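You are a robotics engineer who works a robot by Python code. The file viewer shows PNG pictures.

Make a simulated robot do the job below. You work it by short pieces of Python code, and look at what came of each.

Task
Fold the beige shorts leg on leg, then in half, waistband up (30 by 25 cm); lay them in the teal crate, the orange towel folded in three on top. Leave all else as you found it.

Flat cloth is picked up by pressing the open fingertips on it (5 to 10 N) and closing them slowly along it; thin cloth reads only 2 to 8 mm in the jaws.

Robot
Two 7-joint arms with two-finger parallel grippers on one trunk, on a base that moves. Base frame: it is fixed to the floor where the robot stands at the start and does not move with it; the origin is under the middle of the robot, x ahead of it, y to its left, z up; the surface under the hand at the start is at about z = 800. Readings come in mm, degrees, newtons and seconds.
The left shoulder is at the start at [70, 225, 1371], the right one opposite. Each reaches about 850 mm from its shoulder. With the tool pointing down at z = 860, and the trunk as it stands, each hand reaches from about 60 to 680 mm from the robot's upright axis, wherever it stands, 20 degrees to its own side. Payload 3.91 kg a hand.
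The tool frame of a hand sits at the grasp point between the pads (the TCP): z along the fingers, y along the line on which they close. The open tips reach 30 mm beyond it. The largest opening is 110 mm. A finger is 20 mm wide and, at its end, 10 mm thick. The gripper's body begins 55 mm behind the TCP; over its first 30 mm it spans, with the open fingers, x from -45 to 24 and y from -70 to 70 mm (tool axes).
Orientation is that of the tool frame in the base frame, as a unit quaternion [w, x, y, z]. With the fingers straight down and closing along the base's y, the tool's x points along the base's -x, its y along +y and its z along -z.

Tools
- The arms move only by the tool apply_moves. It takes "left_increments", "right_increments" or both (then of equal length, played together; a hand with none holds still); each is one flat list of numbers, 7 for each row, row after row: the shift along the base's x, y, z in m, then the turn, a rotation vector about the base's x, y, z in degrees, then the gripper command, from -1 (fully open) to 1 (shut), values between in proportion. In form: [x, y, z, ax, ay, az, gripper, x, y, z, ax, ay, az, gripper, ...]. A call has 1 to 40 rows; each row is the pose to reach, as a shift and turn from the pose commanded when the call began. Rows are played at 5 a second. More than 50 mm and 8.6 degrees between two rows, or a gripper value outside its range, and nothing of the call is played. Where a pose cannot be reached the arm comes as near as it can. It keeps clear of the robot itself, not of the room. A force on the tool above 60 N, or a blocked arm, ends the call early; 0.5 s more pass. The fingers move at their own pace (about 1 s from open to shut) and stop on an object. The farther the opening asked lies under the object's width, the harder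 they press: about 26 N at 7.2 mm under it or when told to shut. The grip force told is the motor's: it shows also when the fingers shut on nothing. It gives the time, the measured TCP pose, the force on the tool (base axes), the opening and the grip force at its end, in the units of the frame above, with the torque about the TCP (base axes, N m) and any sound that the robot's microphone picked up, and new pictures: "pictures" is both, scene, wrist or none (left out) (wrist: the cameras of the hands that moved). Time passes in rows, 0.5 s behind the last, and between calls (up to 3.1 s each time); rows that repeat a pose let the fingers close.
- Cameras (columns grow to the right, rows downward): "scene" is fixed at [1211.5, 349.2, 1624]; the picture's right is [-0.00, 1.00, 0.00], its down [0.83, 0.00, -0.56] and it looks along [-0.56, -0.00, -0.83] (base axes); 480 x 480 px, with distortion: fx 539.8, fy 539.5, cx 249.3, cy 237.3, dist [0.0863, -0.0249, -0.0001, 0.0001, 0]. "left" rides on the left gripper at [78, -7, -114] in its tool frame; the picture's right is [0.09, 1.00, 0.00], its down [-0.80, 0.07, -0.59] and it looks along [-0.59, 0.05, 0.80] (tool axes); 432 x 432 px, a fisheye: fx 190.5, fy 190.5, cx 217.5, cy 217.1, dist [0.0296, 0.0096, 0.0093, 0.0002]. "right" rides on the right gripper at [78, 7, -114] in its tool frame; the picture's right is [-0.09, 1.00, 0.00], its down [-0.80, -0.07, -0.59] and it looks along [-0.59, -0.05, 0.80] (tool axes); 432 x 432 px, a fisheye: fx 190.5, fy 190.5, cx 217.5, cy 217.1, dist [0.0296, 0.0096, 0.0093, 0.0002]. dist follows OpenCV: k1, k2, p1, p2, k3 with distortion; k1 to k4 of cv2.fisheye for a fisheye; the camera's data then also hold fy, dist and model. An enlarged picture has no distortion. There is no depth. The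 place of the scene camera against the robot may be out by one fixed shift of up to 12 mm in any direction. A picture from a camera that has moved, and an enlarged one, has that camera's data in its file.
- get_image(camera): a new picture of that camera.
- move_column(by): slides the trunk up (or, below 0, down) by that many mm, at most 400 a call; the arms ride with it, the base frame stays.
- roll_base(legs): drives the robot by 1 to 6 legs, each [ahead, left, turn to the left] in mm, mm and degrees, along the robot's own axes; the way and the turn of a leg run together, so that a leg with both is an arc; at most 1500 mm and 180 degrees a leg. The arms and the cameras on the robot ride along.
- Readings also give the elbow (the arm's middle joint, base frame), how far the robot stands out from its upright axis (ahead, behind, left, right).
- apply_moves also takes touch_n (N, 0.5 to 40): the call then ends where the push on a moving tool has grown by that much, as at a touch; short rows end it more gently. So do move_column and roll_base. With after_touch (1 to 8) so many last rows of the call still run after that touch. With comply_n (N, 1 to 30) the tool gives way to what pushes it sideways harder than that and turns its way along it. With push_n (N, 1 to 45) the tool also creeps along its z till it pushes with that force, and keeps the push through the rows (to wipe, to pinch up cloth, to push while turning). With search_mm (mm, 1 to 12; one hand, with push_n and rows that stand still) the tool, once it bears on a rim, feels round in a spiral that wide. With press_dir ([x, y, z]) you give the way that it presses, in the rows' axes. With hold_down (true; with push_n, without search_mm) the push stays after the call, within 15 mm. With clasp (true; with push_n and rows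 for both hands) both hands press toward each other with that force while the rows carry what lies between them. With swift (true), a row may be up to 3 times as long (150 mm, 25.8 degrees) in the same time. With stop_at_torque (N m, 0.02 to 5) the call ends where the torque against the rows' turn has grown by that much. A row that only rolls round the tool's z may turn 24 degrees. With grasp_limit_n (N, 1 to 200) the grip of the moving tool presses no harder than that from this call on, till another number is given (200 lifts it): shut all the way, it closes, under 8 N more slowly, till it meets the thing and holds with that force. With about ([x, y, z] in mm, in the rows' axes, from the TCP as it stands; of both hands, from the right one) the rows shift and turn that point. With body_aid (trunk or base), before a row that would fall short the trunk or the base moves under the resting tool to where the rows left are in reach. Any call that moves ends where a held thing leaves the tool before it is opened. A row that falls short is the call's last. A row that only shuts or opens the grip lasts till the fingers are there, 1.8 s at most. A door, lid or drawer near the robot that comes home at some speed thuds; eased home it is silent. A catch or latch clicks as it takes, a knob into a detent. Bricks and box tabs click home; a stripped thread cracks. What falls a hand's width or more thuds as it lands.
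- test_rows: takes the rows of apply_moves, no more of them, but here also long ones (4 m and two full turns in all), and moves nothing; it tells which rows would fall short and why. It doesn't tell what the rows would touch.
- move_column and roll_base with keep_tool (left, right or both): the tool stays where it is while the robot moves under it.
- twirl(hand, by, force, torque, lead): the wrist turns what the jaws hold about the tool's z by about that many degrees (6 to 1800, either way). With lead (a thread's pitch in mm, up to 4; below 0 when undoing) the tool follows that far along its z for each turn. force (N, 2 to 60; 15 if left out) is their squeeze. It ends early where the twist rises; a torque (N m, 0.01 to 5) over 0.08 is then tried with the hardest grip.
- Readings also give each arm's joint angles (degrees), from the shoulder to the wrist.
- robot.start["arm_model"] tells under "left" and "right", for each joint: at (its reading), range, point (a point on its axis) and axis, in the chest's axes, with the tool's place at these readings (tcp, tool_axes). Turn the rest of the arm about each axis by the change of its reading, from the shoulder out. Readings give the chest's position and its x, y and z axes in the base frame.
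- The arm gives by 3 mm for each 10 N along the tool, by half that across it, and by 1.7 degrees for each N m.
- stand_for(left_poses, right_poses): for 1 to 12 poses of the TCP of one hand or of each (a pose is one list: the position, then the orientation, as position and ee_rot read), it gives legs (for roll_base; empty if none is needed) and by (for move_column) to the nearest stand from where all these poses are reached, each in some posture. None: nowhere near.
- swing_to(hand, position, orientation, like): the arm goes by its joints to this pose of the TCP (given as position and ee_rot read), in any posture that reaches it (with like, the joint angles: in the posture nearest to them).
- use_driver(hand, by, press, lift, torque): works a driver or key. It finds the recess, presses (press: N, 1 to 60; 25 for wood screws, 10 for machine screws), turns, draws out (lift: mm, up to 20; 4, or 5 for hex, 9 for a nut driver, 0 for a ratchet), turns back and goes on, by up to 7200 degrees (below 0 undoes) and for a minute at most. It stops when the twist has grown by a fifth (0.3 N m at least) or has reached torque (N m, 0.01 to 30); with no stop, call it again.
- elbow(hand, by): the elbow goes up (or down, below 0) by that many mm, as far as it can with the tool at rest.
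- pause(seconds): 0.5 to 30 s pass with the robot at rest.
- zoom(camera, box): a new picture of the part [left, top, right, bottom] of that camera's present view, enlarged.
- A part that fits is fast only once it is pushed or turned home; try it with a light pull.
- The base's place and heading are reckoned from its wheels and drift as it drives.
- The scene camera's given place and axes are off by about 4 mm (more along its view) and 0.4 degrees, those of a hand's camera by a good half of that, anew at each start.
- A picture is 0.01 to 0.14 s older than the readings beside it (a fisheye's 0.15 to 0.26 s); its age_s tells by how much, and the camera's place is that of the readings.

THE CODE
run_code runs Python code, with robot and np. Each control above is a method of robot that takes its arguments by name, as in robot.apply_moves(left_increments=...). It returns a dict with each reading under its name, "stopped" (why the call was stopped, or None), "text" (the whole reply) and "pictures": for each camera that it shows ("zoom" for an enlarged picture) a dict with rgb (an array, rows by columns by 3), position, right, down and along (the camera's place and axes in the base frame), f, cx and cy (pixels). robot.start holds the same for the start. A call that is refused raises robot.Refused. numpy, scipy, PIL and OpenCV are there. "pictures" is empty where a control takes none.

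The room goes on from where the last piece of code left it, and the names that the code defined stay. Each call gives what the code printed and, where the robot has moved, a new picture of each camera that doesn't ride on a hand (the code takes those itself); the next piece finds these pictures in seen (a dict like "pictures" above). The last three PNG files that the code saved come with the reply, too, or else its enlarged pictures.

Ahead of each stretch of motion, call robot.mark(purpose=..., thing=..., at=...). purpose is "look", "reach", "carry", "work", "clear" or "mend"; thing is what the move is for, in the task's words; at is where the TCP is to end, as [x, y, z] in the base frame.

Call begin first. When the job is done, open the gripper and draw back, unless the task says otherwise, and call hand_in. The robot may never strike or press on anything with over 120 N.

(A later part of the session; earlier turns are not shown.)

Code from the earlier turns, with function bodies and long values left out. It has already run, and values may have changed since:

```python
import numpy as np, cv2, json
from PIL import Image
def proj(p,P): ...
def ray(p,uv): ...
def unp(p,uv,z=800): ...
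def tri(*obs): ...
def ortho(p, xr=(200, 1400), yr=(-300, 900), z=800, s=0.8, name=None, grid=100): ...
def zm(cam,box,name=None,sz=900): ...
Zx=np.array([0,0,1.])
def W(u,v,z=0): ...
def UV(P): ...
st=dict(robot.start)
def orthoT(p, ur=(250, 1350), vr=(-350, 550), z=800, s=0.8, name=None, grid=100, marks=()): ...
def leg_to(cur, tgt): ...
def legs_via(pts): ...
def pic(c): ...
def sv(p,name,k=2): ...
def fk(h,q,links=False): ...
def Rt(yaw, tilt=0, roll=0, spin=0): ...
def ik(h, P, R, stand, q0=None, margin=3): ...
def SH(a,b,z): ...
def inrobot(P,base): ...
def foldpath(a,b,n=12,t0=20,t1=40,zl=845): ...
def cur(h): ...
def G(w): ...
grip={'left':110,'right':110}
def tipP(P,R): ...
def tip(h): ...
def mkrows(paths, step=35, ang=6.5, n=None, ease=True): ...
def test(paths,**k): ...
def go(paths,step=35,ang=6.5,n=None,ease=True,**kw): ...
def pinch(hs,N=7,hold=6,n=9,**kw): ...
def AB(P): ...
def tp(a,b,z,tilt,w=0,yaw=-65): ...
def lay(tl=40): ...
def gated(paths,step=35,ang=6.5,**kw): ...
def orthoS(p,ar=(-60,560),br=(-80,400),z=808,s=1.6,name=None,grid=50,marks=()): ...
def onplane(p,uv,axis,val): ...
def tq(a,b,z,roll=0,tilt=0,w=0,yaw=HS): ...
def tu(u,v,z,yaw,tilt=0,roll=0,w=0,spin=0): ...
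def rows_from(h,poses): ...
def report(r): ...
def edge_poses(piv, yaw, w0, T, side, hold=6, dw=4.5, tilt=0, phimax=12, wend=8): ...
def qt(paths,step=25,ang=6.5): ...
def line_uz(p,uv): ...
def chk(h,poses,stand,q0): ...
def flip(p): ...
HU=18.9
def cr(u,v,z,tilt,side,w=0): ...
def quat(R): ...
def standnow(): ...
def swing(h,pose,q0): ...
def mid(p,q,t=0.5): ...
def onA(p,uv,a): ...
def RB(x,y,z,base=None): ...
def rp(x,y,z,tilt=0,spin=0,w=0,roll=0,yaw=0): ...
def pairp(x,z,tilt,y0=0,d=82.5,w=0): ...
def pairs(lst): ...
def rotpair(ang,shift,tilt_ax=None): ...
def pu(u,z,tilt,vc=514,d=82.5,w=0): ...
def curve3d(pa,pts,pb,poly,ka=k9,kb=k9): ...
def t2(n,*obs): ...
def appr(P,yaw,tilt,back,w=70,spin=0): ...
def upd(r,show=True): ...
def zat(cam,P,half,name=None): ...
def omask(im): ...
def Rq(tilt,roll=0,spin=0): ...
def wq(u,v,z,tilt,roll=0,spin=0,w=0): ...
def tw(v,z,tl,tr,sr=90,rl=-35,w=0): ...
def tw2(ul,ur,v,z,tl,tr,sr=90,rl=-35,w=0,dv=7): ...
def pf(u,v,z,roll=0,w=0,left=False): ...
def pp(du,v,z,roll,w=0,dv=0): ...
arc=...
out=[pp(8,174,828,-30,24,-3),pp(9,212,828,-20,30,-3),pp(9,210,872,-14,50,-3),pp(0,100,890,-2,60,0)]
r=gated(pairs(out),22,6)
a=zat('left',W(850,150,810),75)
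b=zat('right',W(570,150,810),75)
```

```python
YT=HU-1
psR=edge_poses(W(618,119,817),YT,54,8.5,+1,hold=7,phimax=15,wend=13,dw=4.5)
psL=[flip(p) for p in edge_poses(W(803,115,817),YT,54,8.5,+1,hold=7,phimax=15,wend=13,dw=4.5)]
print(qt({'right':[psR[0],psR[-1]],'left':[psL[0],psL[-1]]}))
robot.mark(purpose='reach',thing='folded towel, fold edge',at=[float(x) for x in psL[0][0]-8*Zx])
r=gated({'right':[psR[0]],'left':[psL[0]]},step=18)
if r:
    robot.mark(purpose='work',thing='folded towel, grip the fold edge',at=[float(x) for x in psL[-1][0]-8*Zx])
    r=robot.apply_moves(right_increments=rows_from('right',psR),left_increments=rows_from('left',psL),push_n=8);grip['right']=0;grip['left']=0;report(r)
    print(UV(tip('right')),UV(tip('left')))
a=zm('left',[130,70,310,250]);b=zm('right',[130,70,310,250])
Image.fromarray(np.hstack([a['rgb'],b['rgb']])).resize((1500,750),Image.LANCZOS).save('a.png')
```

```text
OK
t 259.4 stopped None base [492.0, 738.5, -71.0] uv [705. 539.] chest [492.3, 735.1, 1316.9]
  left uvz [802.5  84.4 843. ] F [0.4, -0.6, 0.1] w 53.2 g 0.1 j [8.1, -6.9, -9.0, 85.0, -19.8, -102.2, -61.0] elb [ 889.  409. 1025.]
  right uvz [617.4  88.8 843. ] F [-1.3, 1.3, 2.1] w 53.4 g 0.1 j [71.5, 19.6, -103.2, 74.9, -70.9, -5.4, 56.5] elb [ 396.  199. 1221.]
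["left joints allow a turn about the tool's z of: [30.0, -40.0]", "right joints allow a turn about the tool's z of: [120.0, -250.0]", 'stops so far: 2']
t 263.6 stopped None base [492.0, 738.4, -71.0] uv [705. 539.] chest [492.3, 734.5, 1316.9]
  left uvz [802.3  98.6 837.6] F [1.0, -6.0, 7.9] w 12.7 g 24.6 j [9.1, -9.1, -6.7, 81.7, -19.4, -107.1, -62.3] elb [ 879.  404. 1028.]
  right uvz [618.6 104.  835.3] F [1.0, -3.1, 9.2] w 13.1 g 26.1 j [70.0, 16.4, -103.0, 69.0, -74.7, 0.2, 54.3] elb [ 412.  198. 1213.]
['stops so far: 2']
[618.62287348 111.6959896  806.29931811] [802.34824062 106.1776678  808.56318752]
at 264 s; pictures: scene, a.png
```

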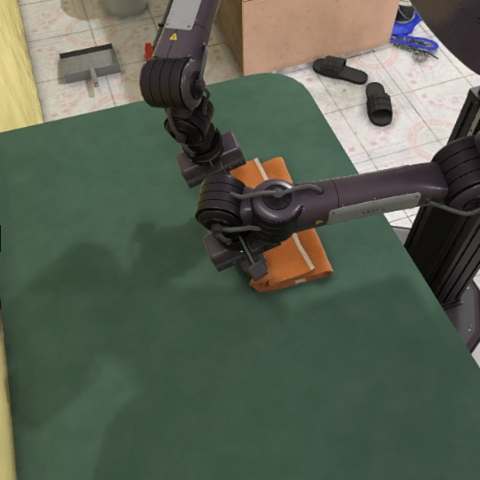

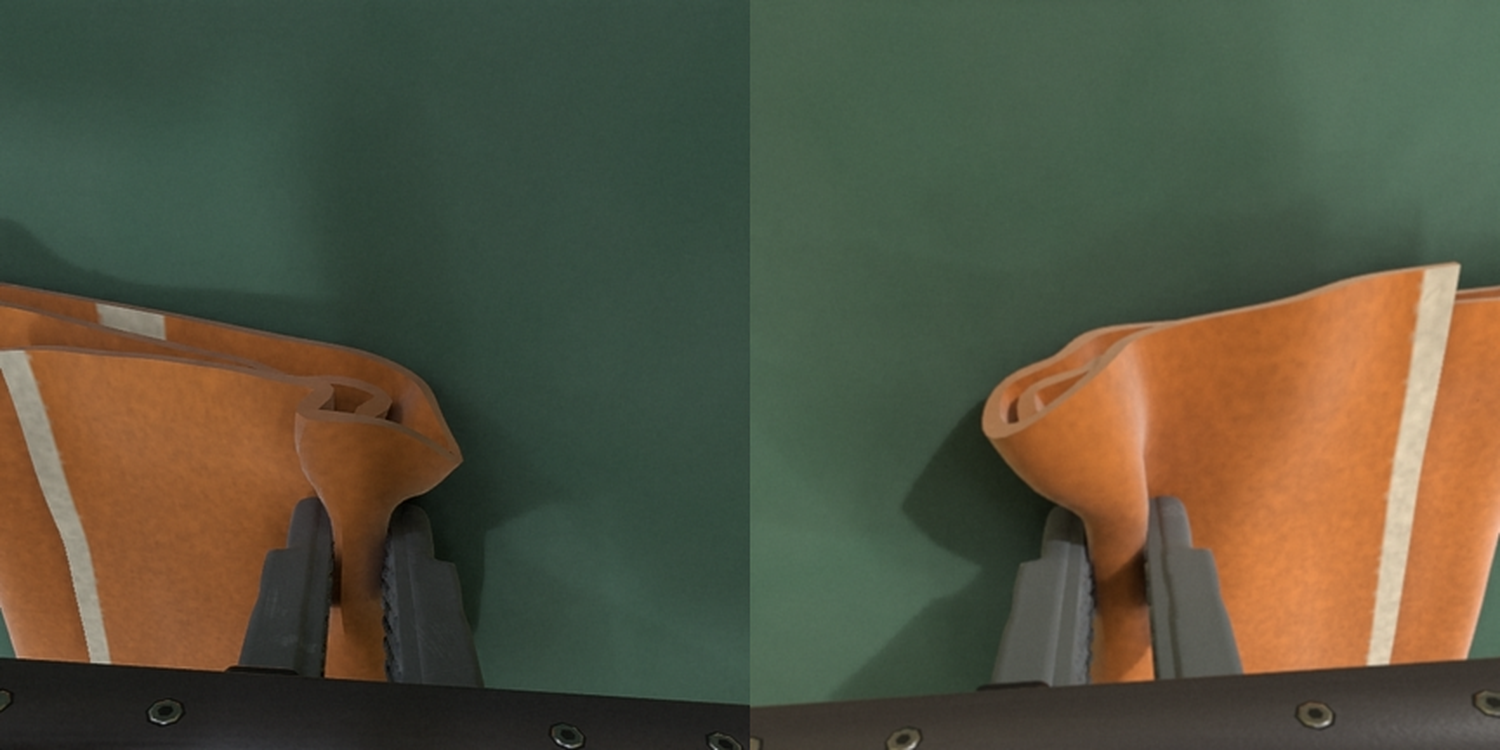

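```python
def pq(v,z,roll,w=0): return {'left':pf(802.5,v-2,z,roll,w,True),'right':pf(618.5,v+2,z,roll,w)}
robot.mark(purpose='carry',thing='folded towel onto the shorts in the crate',at=[float(x) for x in W(1528,600,878)])
r=gated(pairs([pq(110,840,10),pq(112,885,0),pq(100,925,-10)]),18,6)
if r:
    upd(robot.move_column(by=min(122,st['trunk travel left (down, up)'][1]-1)))
    print(UV(tip('left')),UV(tip('right')))
    zm('scene',[120,60,400,340],'a.png')
    def inrb(P): return inrobot(np.array(P,float),st['robot x, y, heading'])
    print('elbows',inrb(st['left_elbow']),inrb(st['right_elbow']),'tips',inrb(tip('left')),inrb(tip('right')))
    Image.fromarray(np.hstack([pic('left')['rgb'],pic('right')['rgb']])).resize((1600,800),Image.LANCZOS).save('b.png')
```

```text
t 265.9 stopped None base [492.0, 738.5, -71.0] uv [705. 539.] chest [492.4, 735.7, 1316.7]
  left uvz [802.9 106.5 950.5] F [1.5, 0.3, -0.1] w 11.2 g 20.0 j [-1.4, -2.6, -14.9, 113.9, -22.3, -104.8, -54.7] elb [ 911.  459. 1017.]
  right uvz [618.5 109.2 952.3] F [0.6, 0.0, -0.2] w 12.5 g 25.9 j [86.2, 29.5, -105.5, 108.1, -72.3, -18.4, 77.8] elb [ 347.  202. 1294.]
["left joints allow a turn about the tool's z of: [50.0, -20.0]", "right joints allow a turn about the tool's z of: [100.0, -270.0]", 'stops so far: 2']
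t 268.0 stopped None base [492.0, 738.5, -71.0] uv [705. 539.] chest [492.6, 734.9, 1438.2]
  left uvz [ 803.   106.9 1071.2] F [-2.5, -1.8, -0.7] w 11.2 g 19.8 j [-1.6, -2.9, -14.6, 113.9, -23.2, -104.8, -54.3] elb [ 909.  459. 1139.]
  right uvz [ 618.2  108.8 1073.1] F [1.1, -0.5, 0.0] w 12.5 g 26.3 j [86.3, 29.6, -105.7, 108.1, -72.1, -18.2, 77.8] elb [ 347.  202. 1416.]
[ 803.12085934  101.91718529 1041.60913374] [ 618.1623853   103.79643748 1043.52497038]
elbows [  80.  204. 1139.] [ 336. -358. 1416.] tips [ 438.   98. 1042.] [ 435.  -87. 1044.]
at 269 s; pictures: scene, a.png, b.png
```

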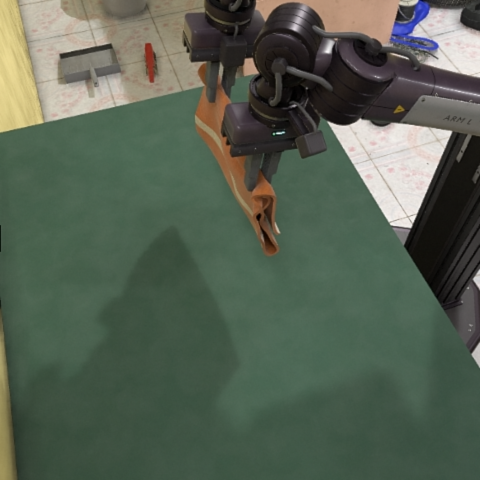

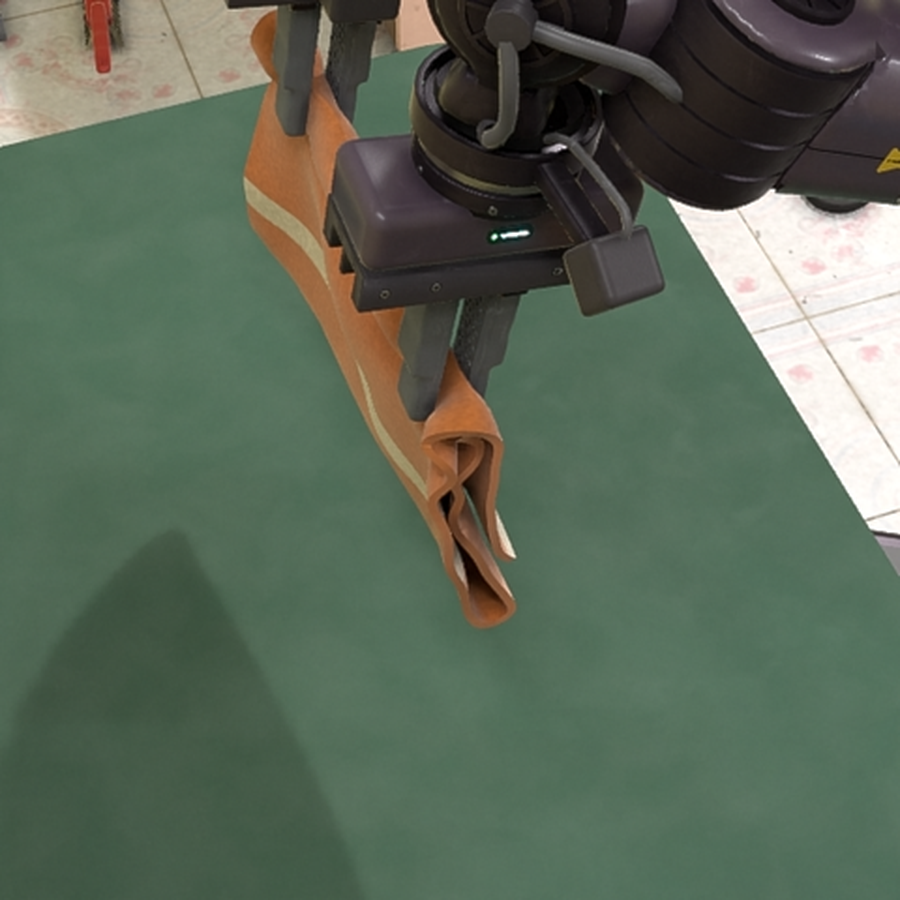

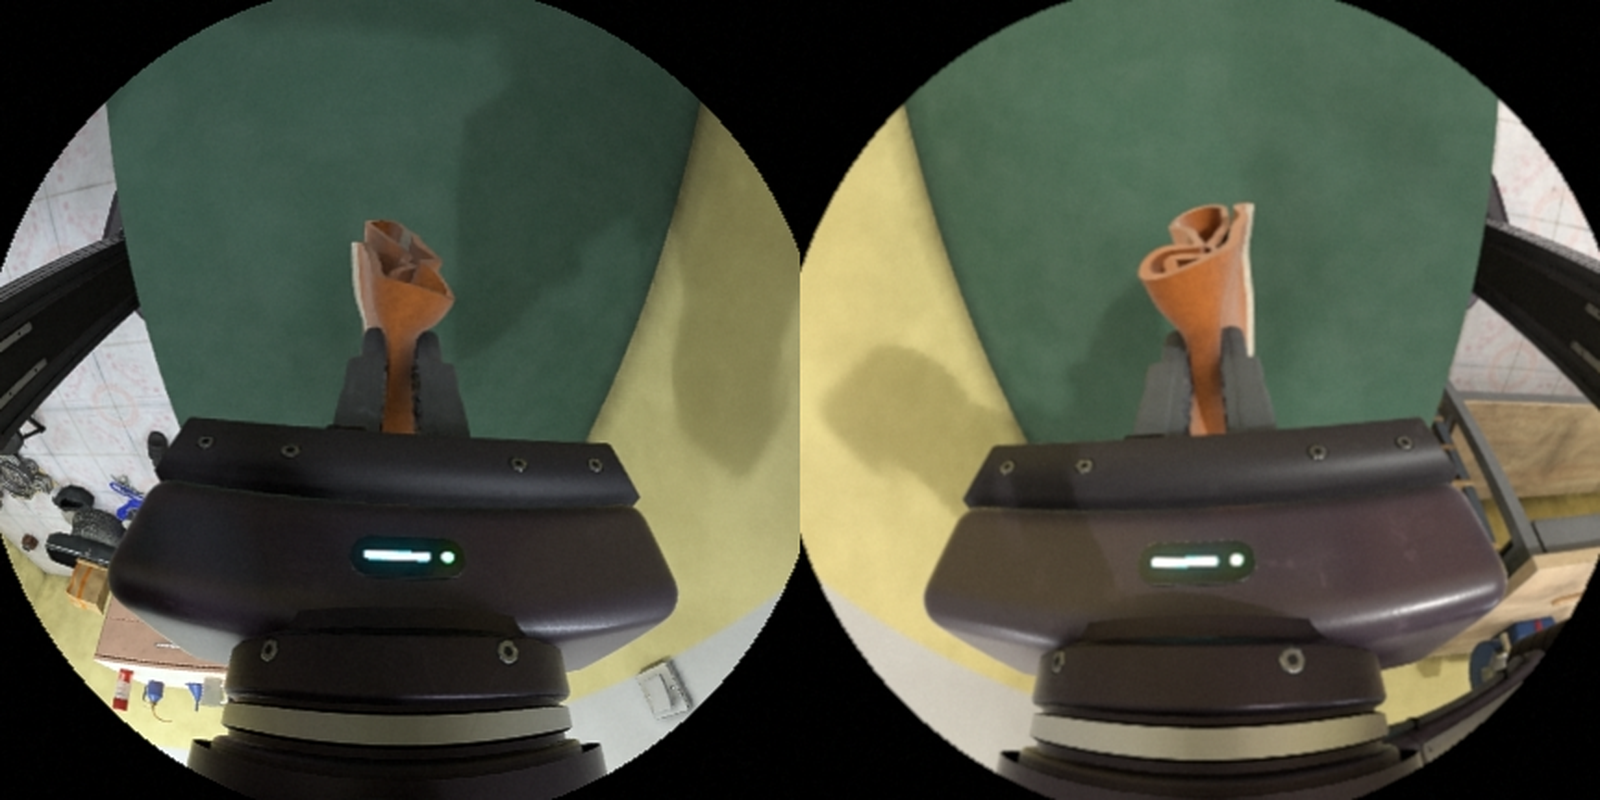

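```python
upd(robot.roll_base(legs=legs_via([(830,535,-26),(945,503,HU)])))
print(UV(tip('left')),UV(tip('right')))
LA=pic('left');RA=pic('right')
Image.fromarray(np.hstack([LA['rgb'],RA['rgb']])).resize((1600,800),Image.LANCZOS).save('a.png')
a=orthoT(LA,ur=(1200,1720),vr=(270,730),z=828,s=1.5,grid=50);b=orthoT(RA,ur=(1200,1720),vr=(270,730),z=828,s=1.5,grid=50)
Image.fromarray(np.hstack([a,b])).save('b.png')
```

```text
t 275.5 stopped None base [730.4, 788.2, 20.9] uv [946. 509.] chest [736.1, 792.4, 1438.2]
  left uvz [1376.3  627.7 1072.3] F [0.7, -0.3, -1.7] w 10.7 g 18.9 j [-1.8, -3.0, -14.5, 114.3, -23.4, -104.9, -54.7] elb [1018.  717. 1139.]
  right uvz [1381.7  442.9 1074. ] F [0.2, 1.5, 0.2] w 11.8 g 23.6 j [86.4, 29.6, -105.6, 108.5, -72.2, -18.3, 78.2] elb [1299.  167. 1416.]
[1381.37353868  627.92850597 1042.72675423] [1386.77395603  443.06084328 1044.43825678]
at 276 s; pictures: scene, a.png, b.png
```

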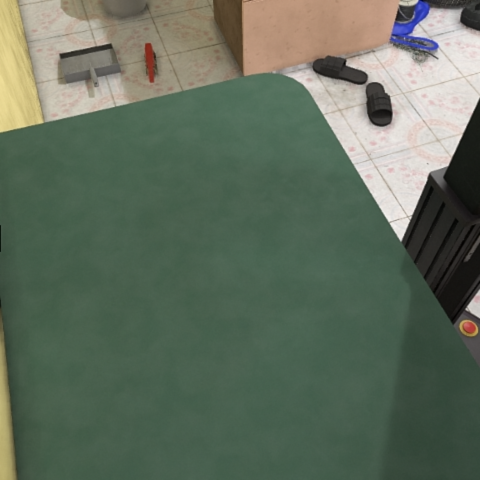

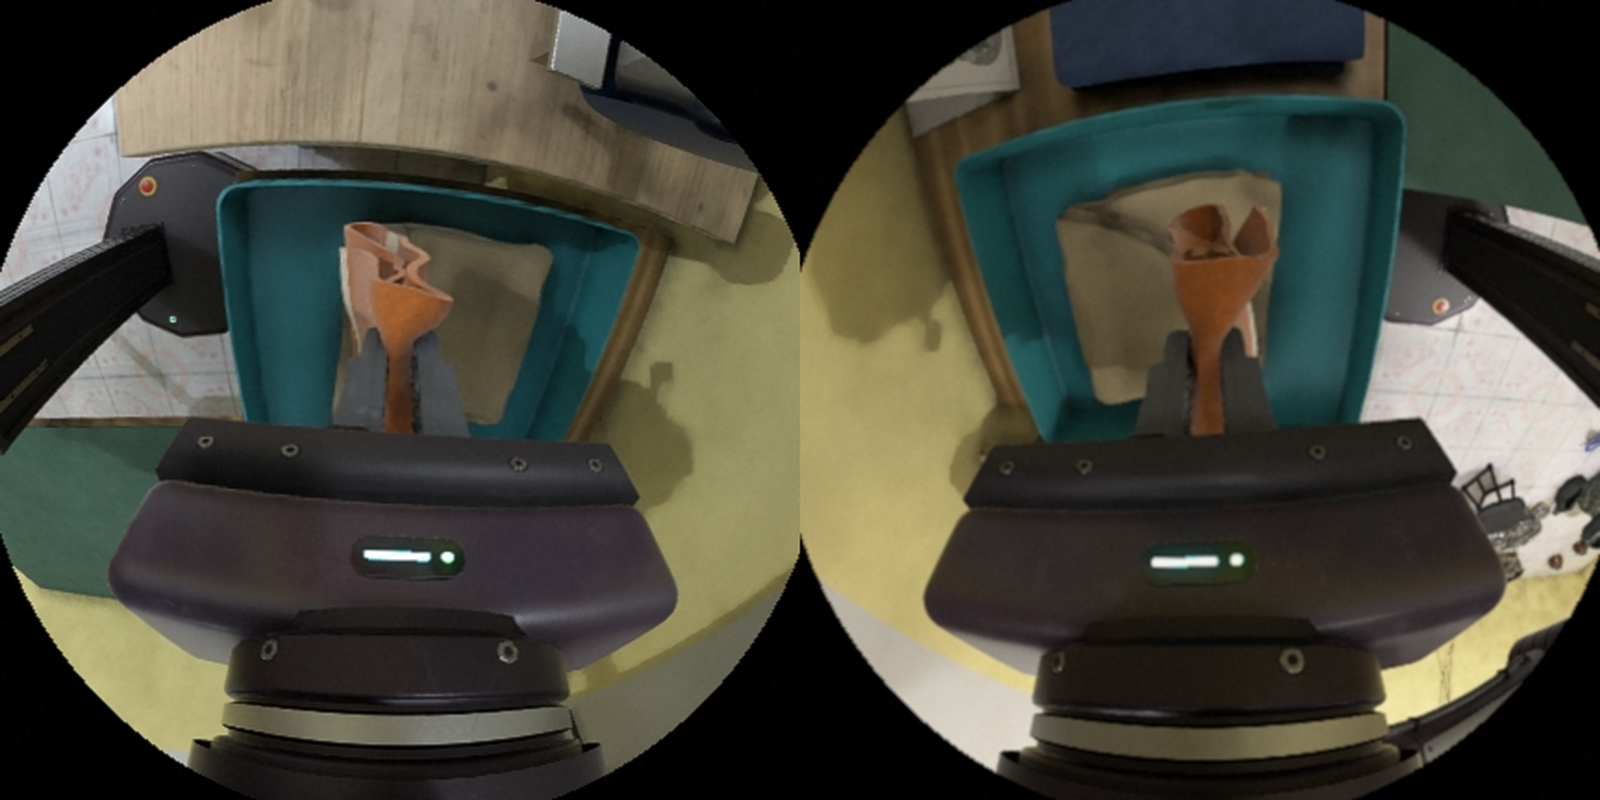

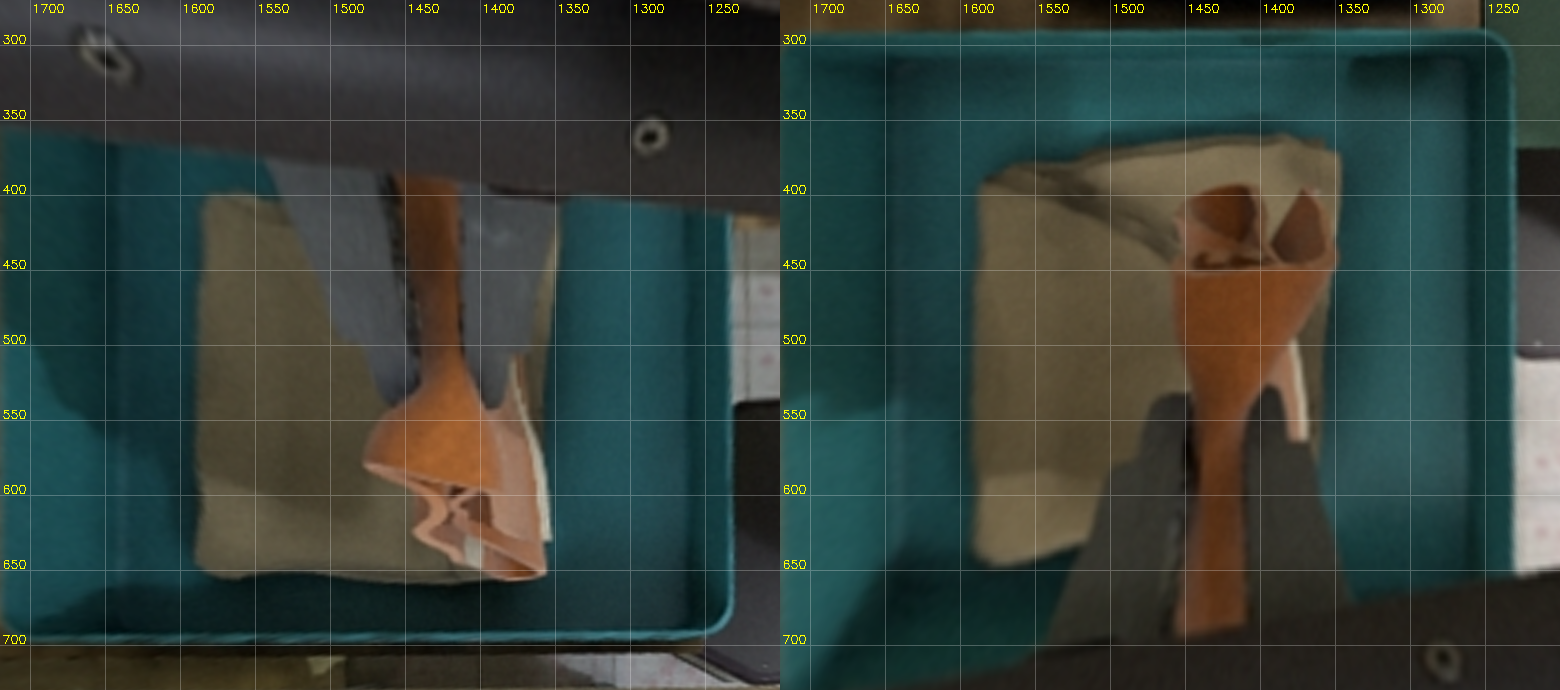

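```python
print(tip('left'),tip('right'),grip)
print(st.keys())
for c in ('scene','left','right'):
    sv(pic(c),c+'.png')
```

```text
[1103.50029955 1041.52491611 1042.72675423] [1168.49141134  868.37361635 1044.43825678] {'left': 0, 'right': 0}
dict_keys(['stopped', 'text', 'time_s', 'left_position', 'left_ee_rot', 'left_force', 'left_ft_torque', 'left_width', 'left_gripper_force', 'left_joint angles', 'left_elbow', 'right_position', 'right_ee_rot', 'right_force', 'right_ft_torque', 'right_width', 'right_gripper_force', 'right_joint angles', 'right_elbow', 'trunk travel left (down, up)', 'robot x, y, heading', 'stands out', 'chest position', 'chest axes', 'pictures', 'arm_model', "left joints allow a turn about the tool's z of", "right joints allow a turn about the tool's z of", 'left_mean force', 'right_mean force', 'left hand out of reach, approached as far as the arm can', 'the left forearm leant on something, up to 21 N', 'stops so far', 'stopped in row 9 (left hand)', 'the left forearm leant on something, up to 29 N', 'stopped in leg 1'])
at 276 s; pictures: scene.png, left.png, right.png
```

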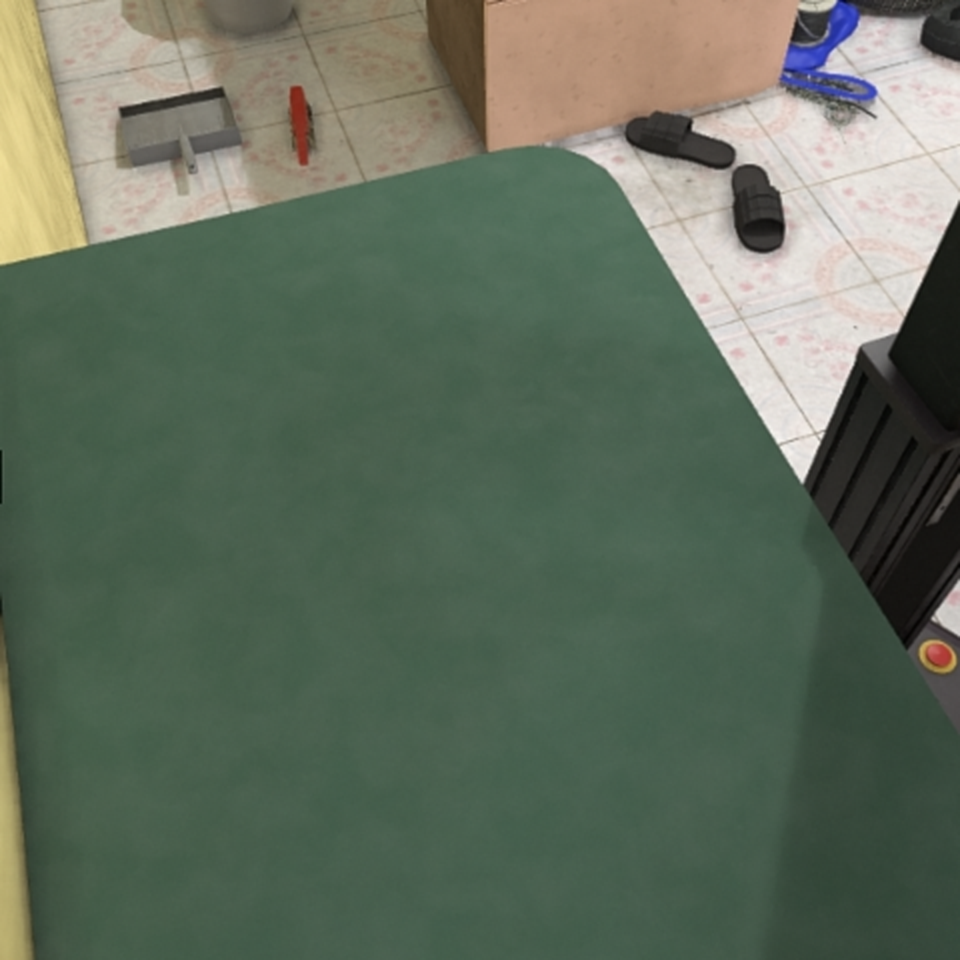

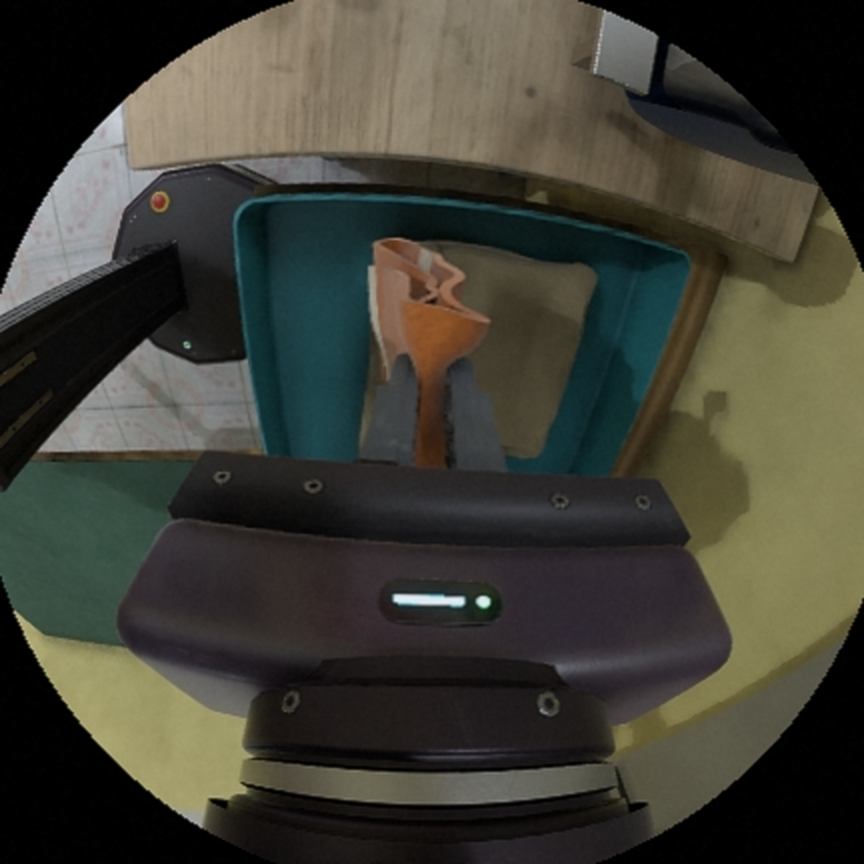

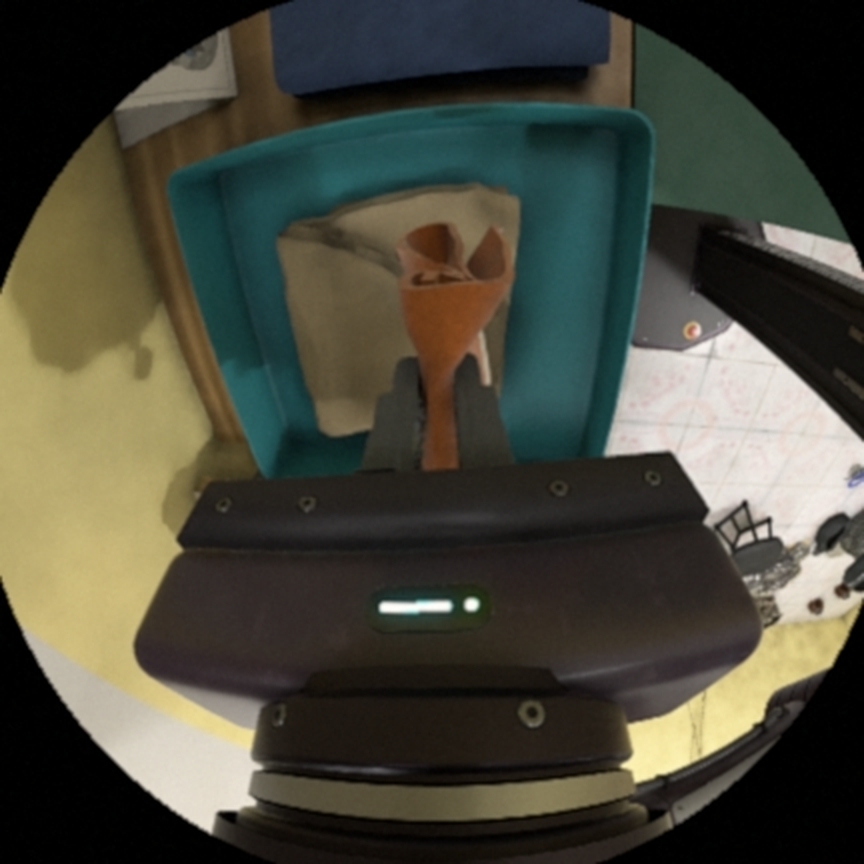

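```python
for h in('left','right'):
    print(h,UV(tip(h)),UV(np.array(st[h+'_elbow'])),st[h+'_joint angles'])
    print(np.round(cur(h)[1],2), np.round(pu(1400,1000,10)[h][1],2))
print(st['chest position'],st['trunk travel left (down, up)'])
path=[pu(1400,1000,8,512,92.5),pu(1405,965,6,512,92.5),pu(1430,935,5,512,92.5),pu(1480,890,3,512,92.5),pu(1528,850,0,512,92.5)]
for k in range(1,6): print(k,qt(pairs(path[:k])))
```

```text
left [1381.37353868  627.92850597 1042.72675423] [1018.09715485  716.870409   1139.        ] [-1.8, -3.0, -14.5, 114.3, -23.4, -104.9, -54.7]
[[-0.35  0.93  0.16]
 [ 0.94  0.34  0.06]
 [ 0.    0.17 -0.99]] [[-0.32  0.93  0.16]
 [ 0.95  0.32  0.06]
 [-0.    0.17 -0.98]]
right [1386.77395603  443.06084328 1044.43825678] [1299.19848176  167.18045638 1415.9       ] [86.4, 29.6, -105.6, 108.5, -72.2, -18.3, 78.2]
[[ 0.35 -0.92  0.16]
 [-0.94 -0.35  0.06]
 [ 0.   -0.17 -0.99]] [[ 0.32 -0.93  0.16]
 [-0.95 -0.32  0.06]
 [-0.   -0.17 -0.98]]
[736.1, 792.4, 1438.2] [-933.0, 7.0]
1 OK
2 OK
3 OK
4 OK
5 OK
at 276 s; pictures: scene
```

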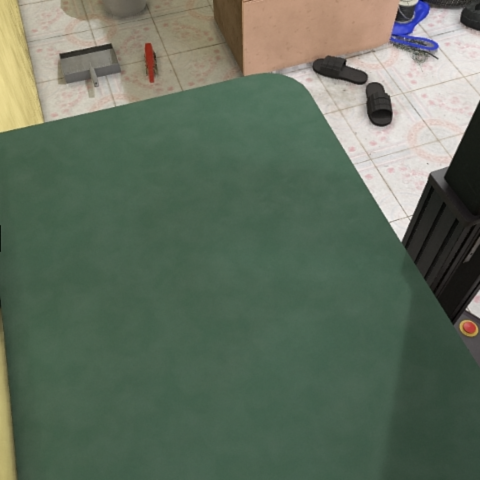

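```python
robot.mark(purpose="carry",thing="orange towel",at=[float(x) for x in W(1528,512,880)])
r=gated(pairs([pu(1400,1005,8,512,92.5),pu(1404,975,6,512,92.5)]),20,6)
for h in('left','right'):
    print(h,UV(tip(h)),UV(np.array(st[h+'_elbow'])),st[h+'_joint angles'])
print(st['chest position'])
for c in ('left','right'):
    sv(pic(c),c+'.png')
```

```text
t 278.2 stopped None base [730.3, 788.2, 20.9] uv [946. 509.] chest [734.9, 790.0, 1438.3]
  left uvz [1399.6  603.  1004.9] F [-1.3, 0.1, 1.2] w 10.6 g 18.6 j [3.4, -1.9, -17.5, 98.2, -22.7, -96.7, -52.2] elb [1044.  723. 1141.]
  right uvz [1399.6  418.5 1004.9] F [0.3, 0.0, 1.3] w 11.6 g 22.9 j [79.3, 29.8, -108.8, 96.6, -64.5, -17.8, 67.8] elb [1293.  165. 1382.]
["left joints allow a turn about the tool's z of: [90.0, -40.0]", "right joints allow a turn about the tool's z of: [110.0, -260.0]", 'stops so far: 2']
left [1402.72357219  603.08142077  975.066673  ] [1044.39196195  722.6655034  1141.        ] [3.4, -1.9, -17.5, 98.2, -22.7, -96.7, -52.2]
right [1402.87851078  418.4657431   975.07749883] [1293.17238529  165.01570203 1382.        ] [79.3, 29.8, -108.8, 96.6, -64.5, -17.8, 67.8]
[734.9, 790.0, 1438.3]
at 278 s; pictures: scene, left.png, right.png
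```

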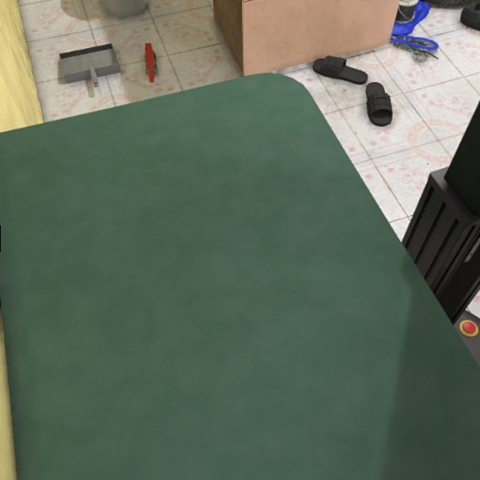

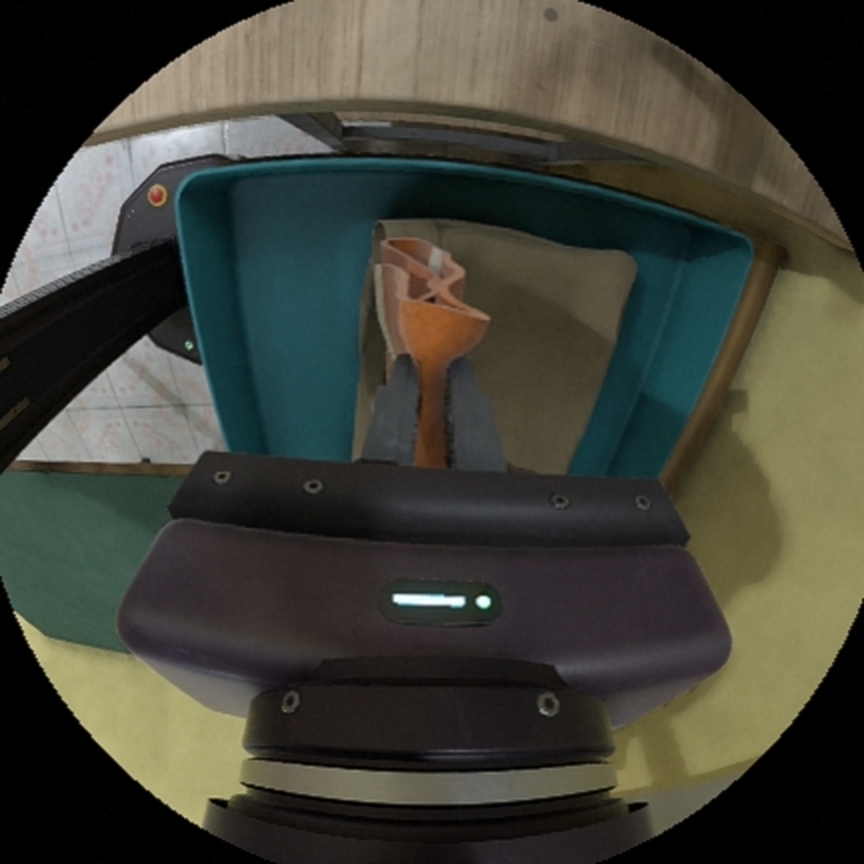

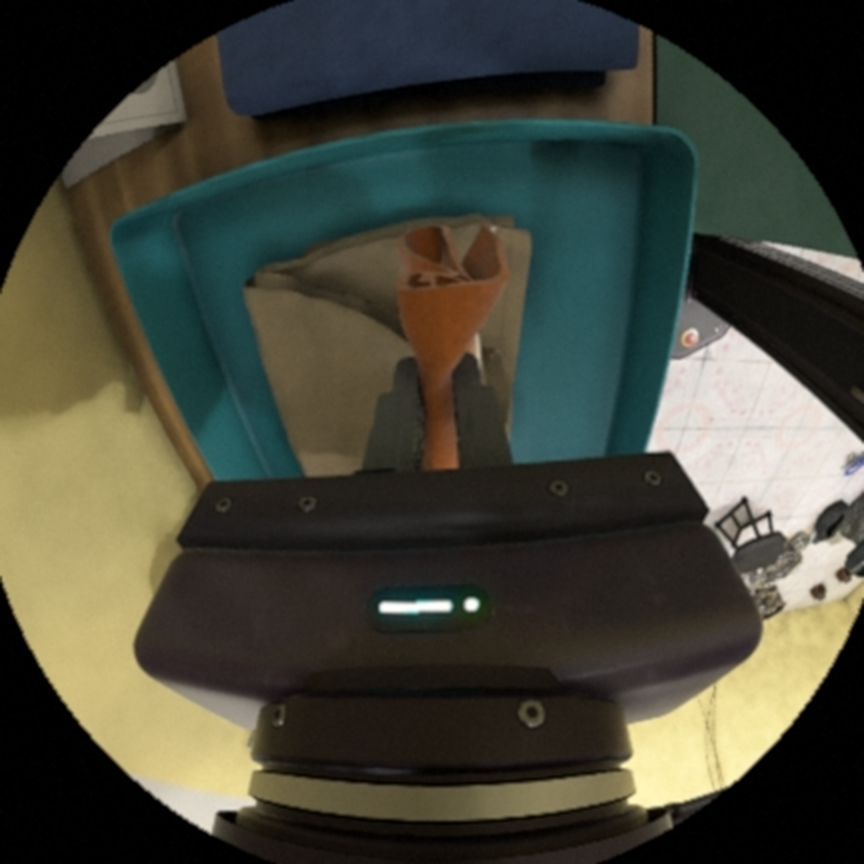

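```python
r=gated(pairs([pu(1410,955,5,512,92.5),pu(1435,926,4,512,92.5),pu(1480,888,2,512,92.5),pu(1524,856,0,512,92.5)]),16,6)
for h in('left','right'):
    print(h,UV(tip(h)),UV(np.array(st[h+'_elbow'])),st[h+'_joint angles'])
print(st['chest position'])
for c in ('left','right'):
    sv(pic(c),c+'.png')
```

```text
t 282.3 stopped None base [730.3, 788.2, 20.9] uv [946. 509.] chest [736.5, 791.6, 1438.5]
  left uvz [1525.2  604.8  886.4] F [0.3, 2.3, -2.1] w 10.6 g 18.5 j [37.0, -6.7, -17.7, 34.3, -16.4, -70.6, -58.5] elb [1203.  704. 1213.]
  right uvz [1528.8  421.   884. ] F [-0.6, 0.2, -0.1] w 11.5 g 23.3 j [63.3, -7.2, -122.9, 14.3, -55.2, 18.4, 37.3] elb [1281.  352. 1296.]
["left joints allow a turn about the tool's z of: [140.0, -60.0]", "right joints allow a turn about the tool's z of: [140.0, -230.0]", 'stops so far: 2']
left [1525.14009988  604.77268075  856.40011998] [1202.99447015  704.30128836 1213.        ] [37.0, -6.7, -17.7, 34.3, -16.4, -70.6, -58.5]
right [1528.62462943  421.02321692  854.00047992] [1281.0919528   352.01052322 1296.        ] [63.3, -7.2, -122.9, 14.3, -55.2, 18.4, 37.3]
[736.5, 791.6, 1438.5]
at 282 s; pictures: scene, left.png, right.png
```

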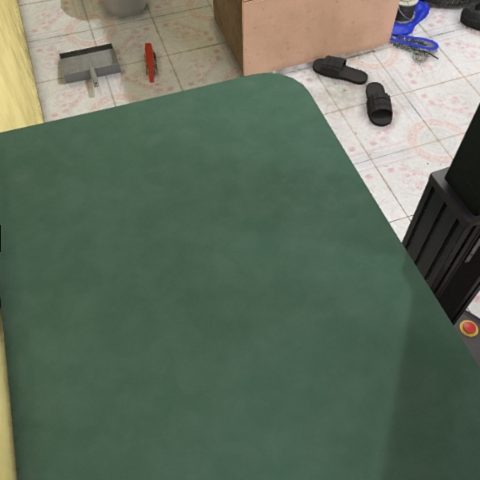

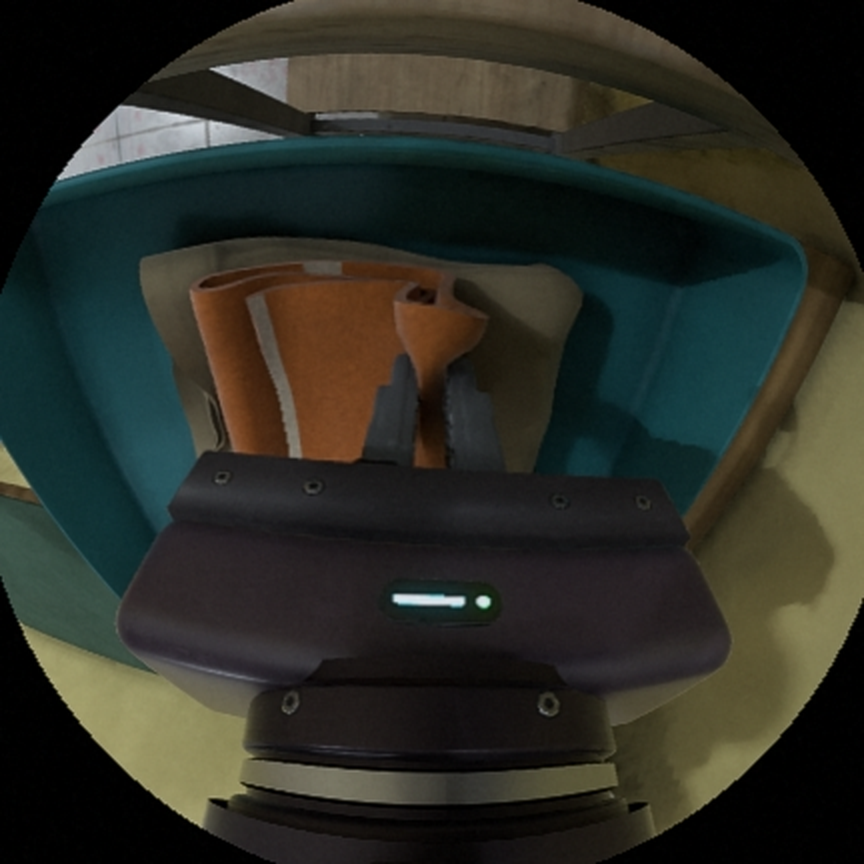

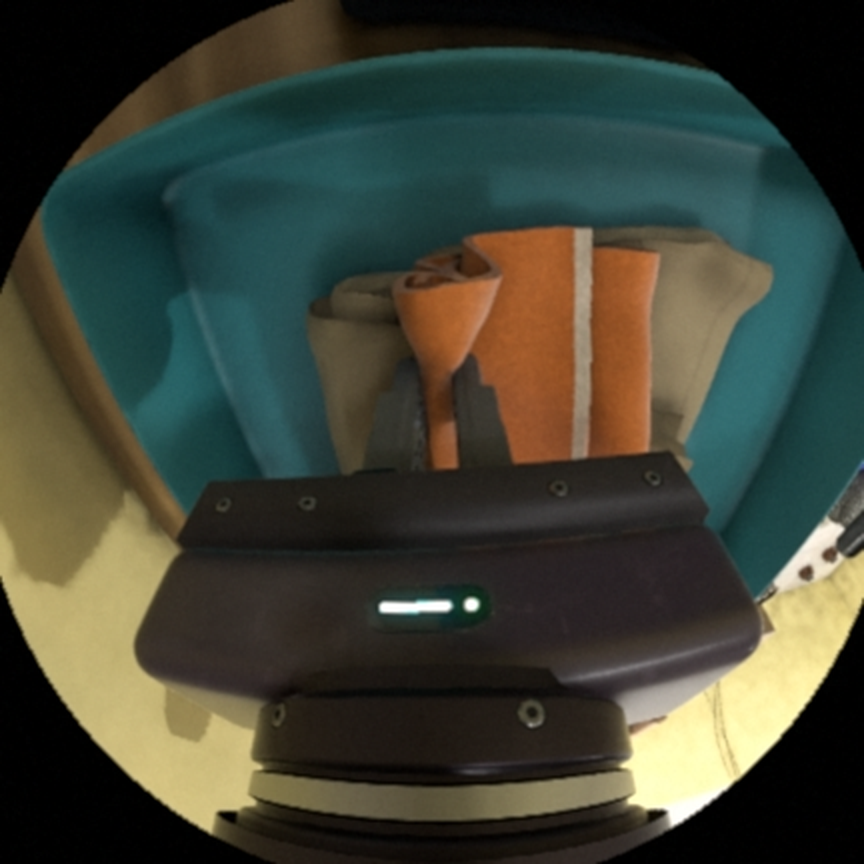

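```python
pl=pic('left');pr=pic('right')
a=orthoT(pl,(1250,1700),(450,730),845,1.6,None,50);b=orthoT(pr,(1250,1700),(280,560),845,1.6,None,50)
Image.fromarray(np.vstack([b,a])).save('o.png')
rel=[pu(1526,852,0,513,92,30),pu(1560,856,0,513,92,45),pu(1575,885,0,513,92,45),pu(1540,950,5,513,92,45),pu(1480,1000,8,513,92,45)]
for k in range(1,6): print(k,qt(pairs(rel[:k])))
rel=[pu(1526,852,0,513,92,30),pu(1560,856,6,513,92,45),pu(1575,885,8,513,92,45),pu(1540,950,8,513,92,45),pu(1480,1000,8,513,92,45)]
for k in range(1,6): print(k,qt(pairs(rel[:k])))
```

```text
1 OK
2 left hand would fall short: row 4 (row 4: the arm is stretched; short by 12.0 mm and 0.0 degrees; the last pose is in reach with the trunk moved by -150.0 mm; with body_a
3 left hand would fall short: row 4, 5, 6 (row 4: the arm is stretched; short by 13.0 mm and 0.0 degrees; the last pose is in reach with the trunk moved by -150.0 mm; with 
4 left hand would fall short: row 4, 5 (row 4: the arm is stretched; short by 17.0 mm and 0.0 degrees; another posture of the arm reaches the last pose; with body_aid the r
5 left hand would fall short: row 4, 5 (row 4: the arm is stretched; short by 13.0 mm and 0.0 degrees; another posture of the arm reaches the last pose; with body_aid the r
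1 OK
2 OK
3 OK
4 OK
5 OK
at 282 s; pictures: scene, o.png
```

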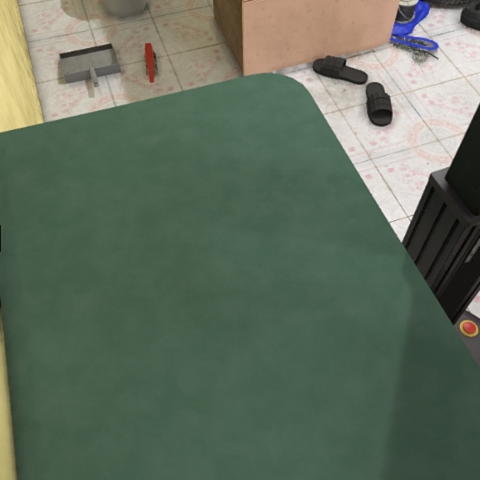

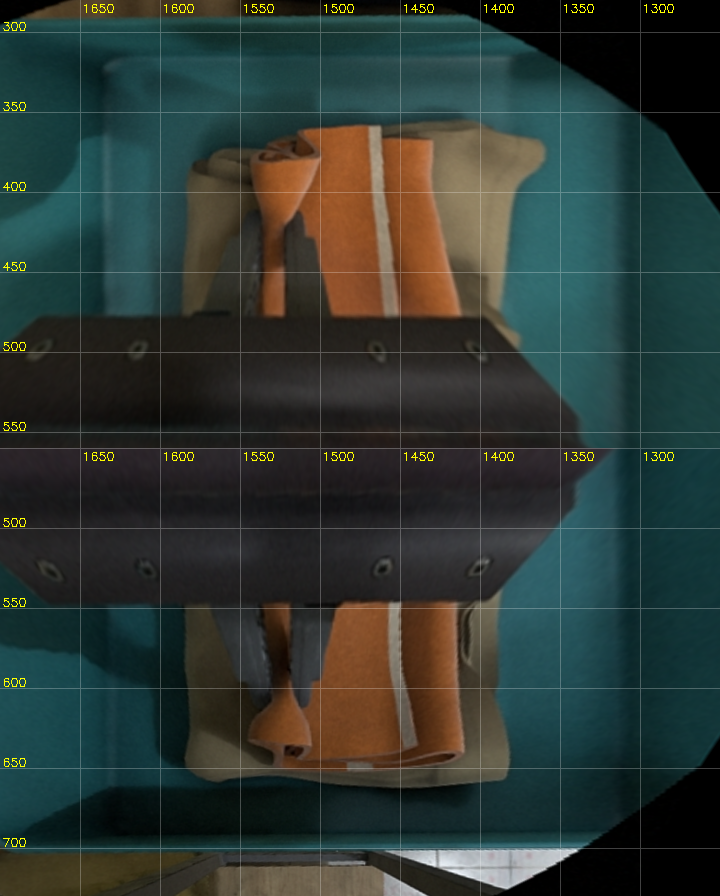

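```python
rel=[pu(1538,856,3,513,92,36),pu(1552,859,5,513,92,56),pu(1572,866,8,513,92,62),pu(1583,895,9,513,92,62),pu(1545,960,9,513,92,62),pu(1480,1005,8,513,92,62)]
for k in range(1,7): print(k,qt(pairs(rel[:k])))
robot.mark(purpose="clear",thing="orange towel",at=[float(x) for x in W(1480,513,1035)])
r=gated(pairs(rel[:3]),9,3)
if r is not None:
    for c in ('left','right'):
        sv(pic(c),c+'.png')
```

```text
1 OK
2 OK
3 OK
4 OK
5 OK
6 OK
t 285.2 stopped None base [730.3, 788.2, 20.9] uv [946. 509.] chest [736.9, 791.3, 1438.5]
  left uvz [1566.8  604.6  895.9] F [1.0, 4.5, -0.3] w 61.8 g 0.1 j [41.6, -7.0, -20.7, 28.8, -13.1, -61.6, -59.6] elb [1220.  702. 1229.]
  right uvz [1566.4  420.3  895.9] F [1.1, -0.4, 1.3] w 63.0 g 0.0 j [65.2, -3.3, -116.6, 20.1, -50.5, 7.5, 36.3] elb [1290.  333. 1305.]
["left joints allow a turn about the tool's z of: [140.0, -60.0]", "right joints allow a turn about the tool's z of: [170.0, -230.0]", 'stops so far: 2']
at 285 s; pictures: scene, left.png, right.png
```

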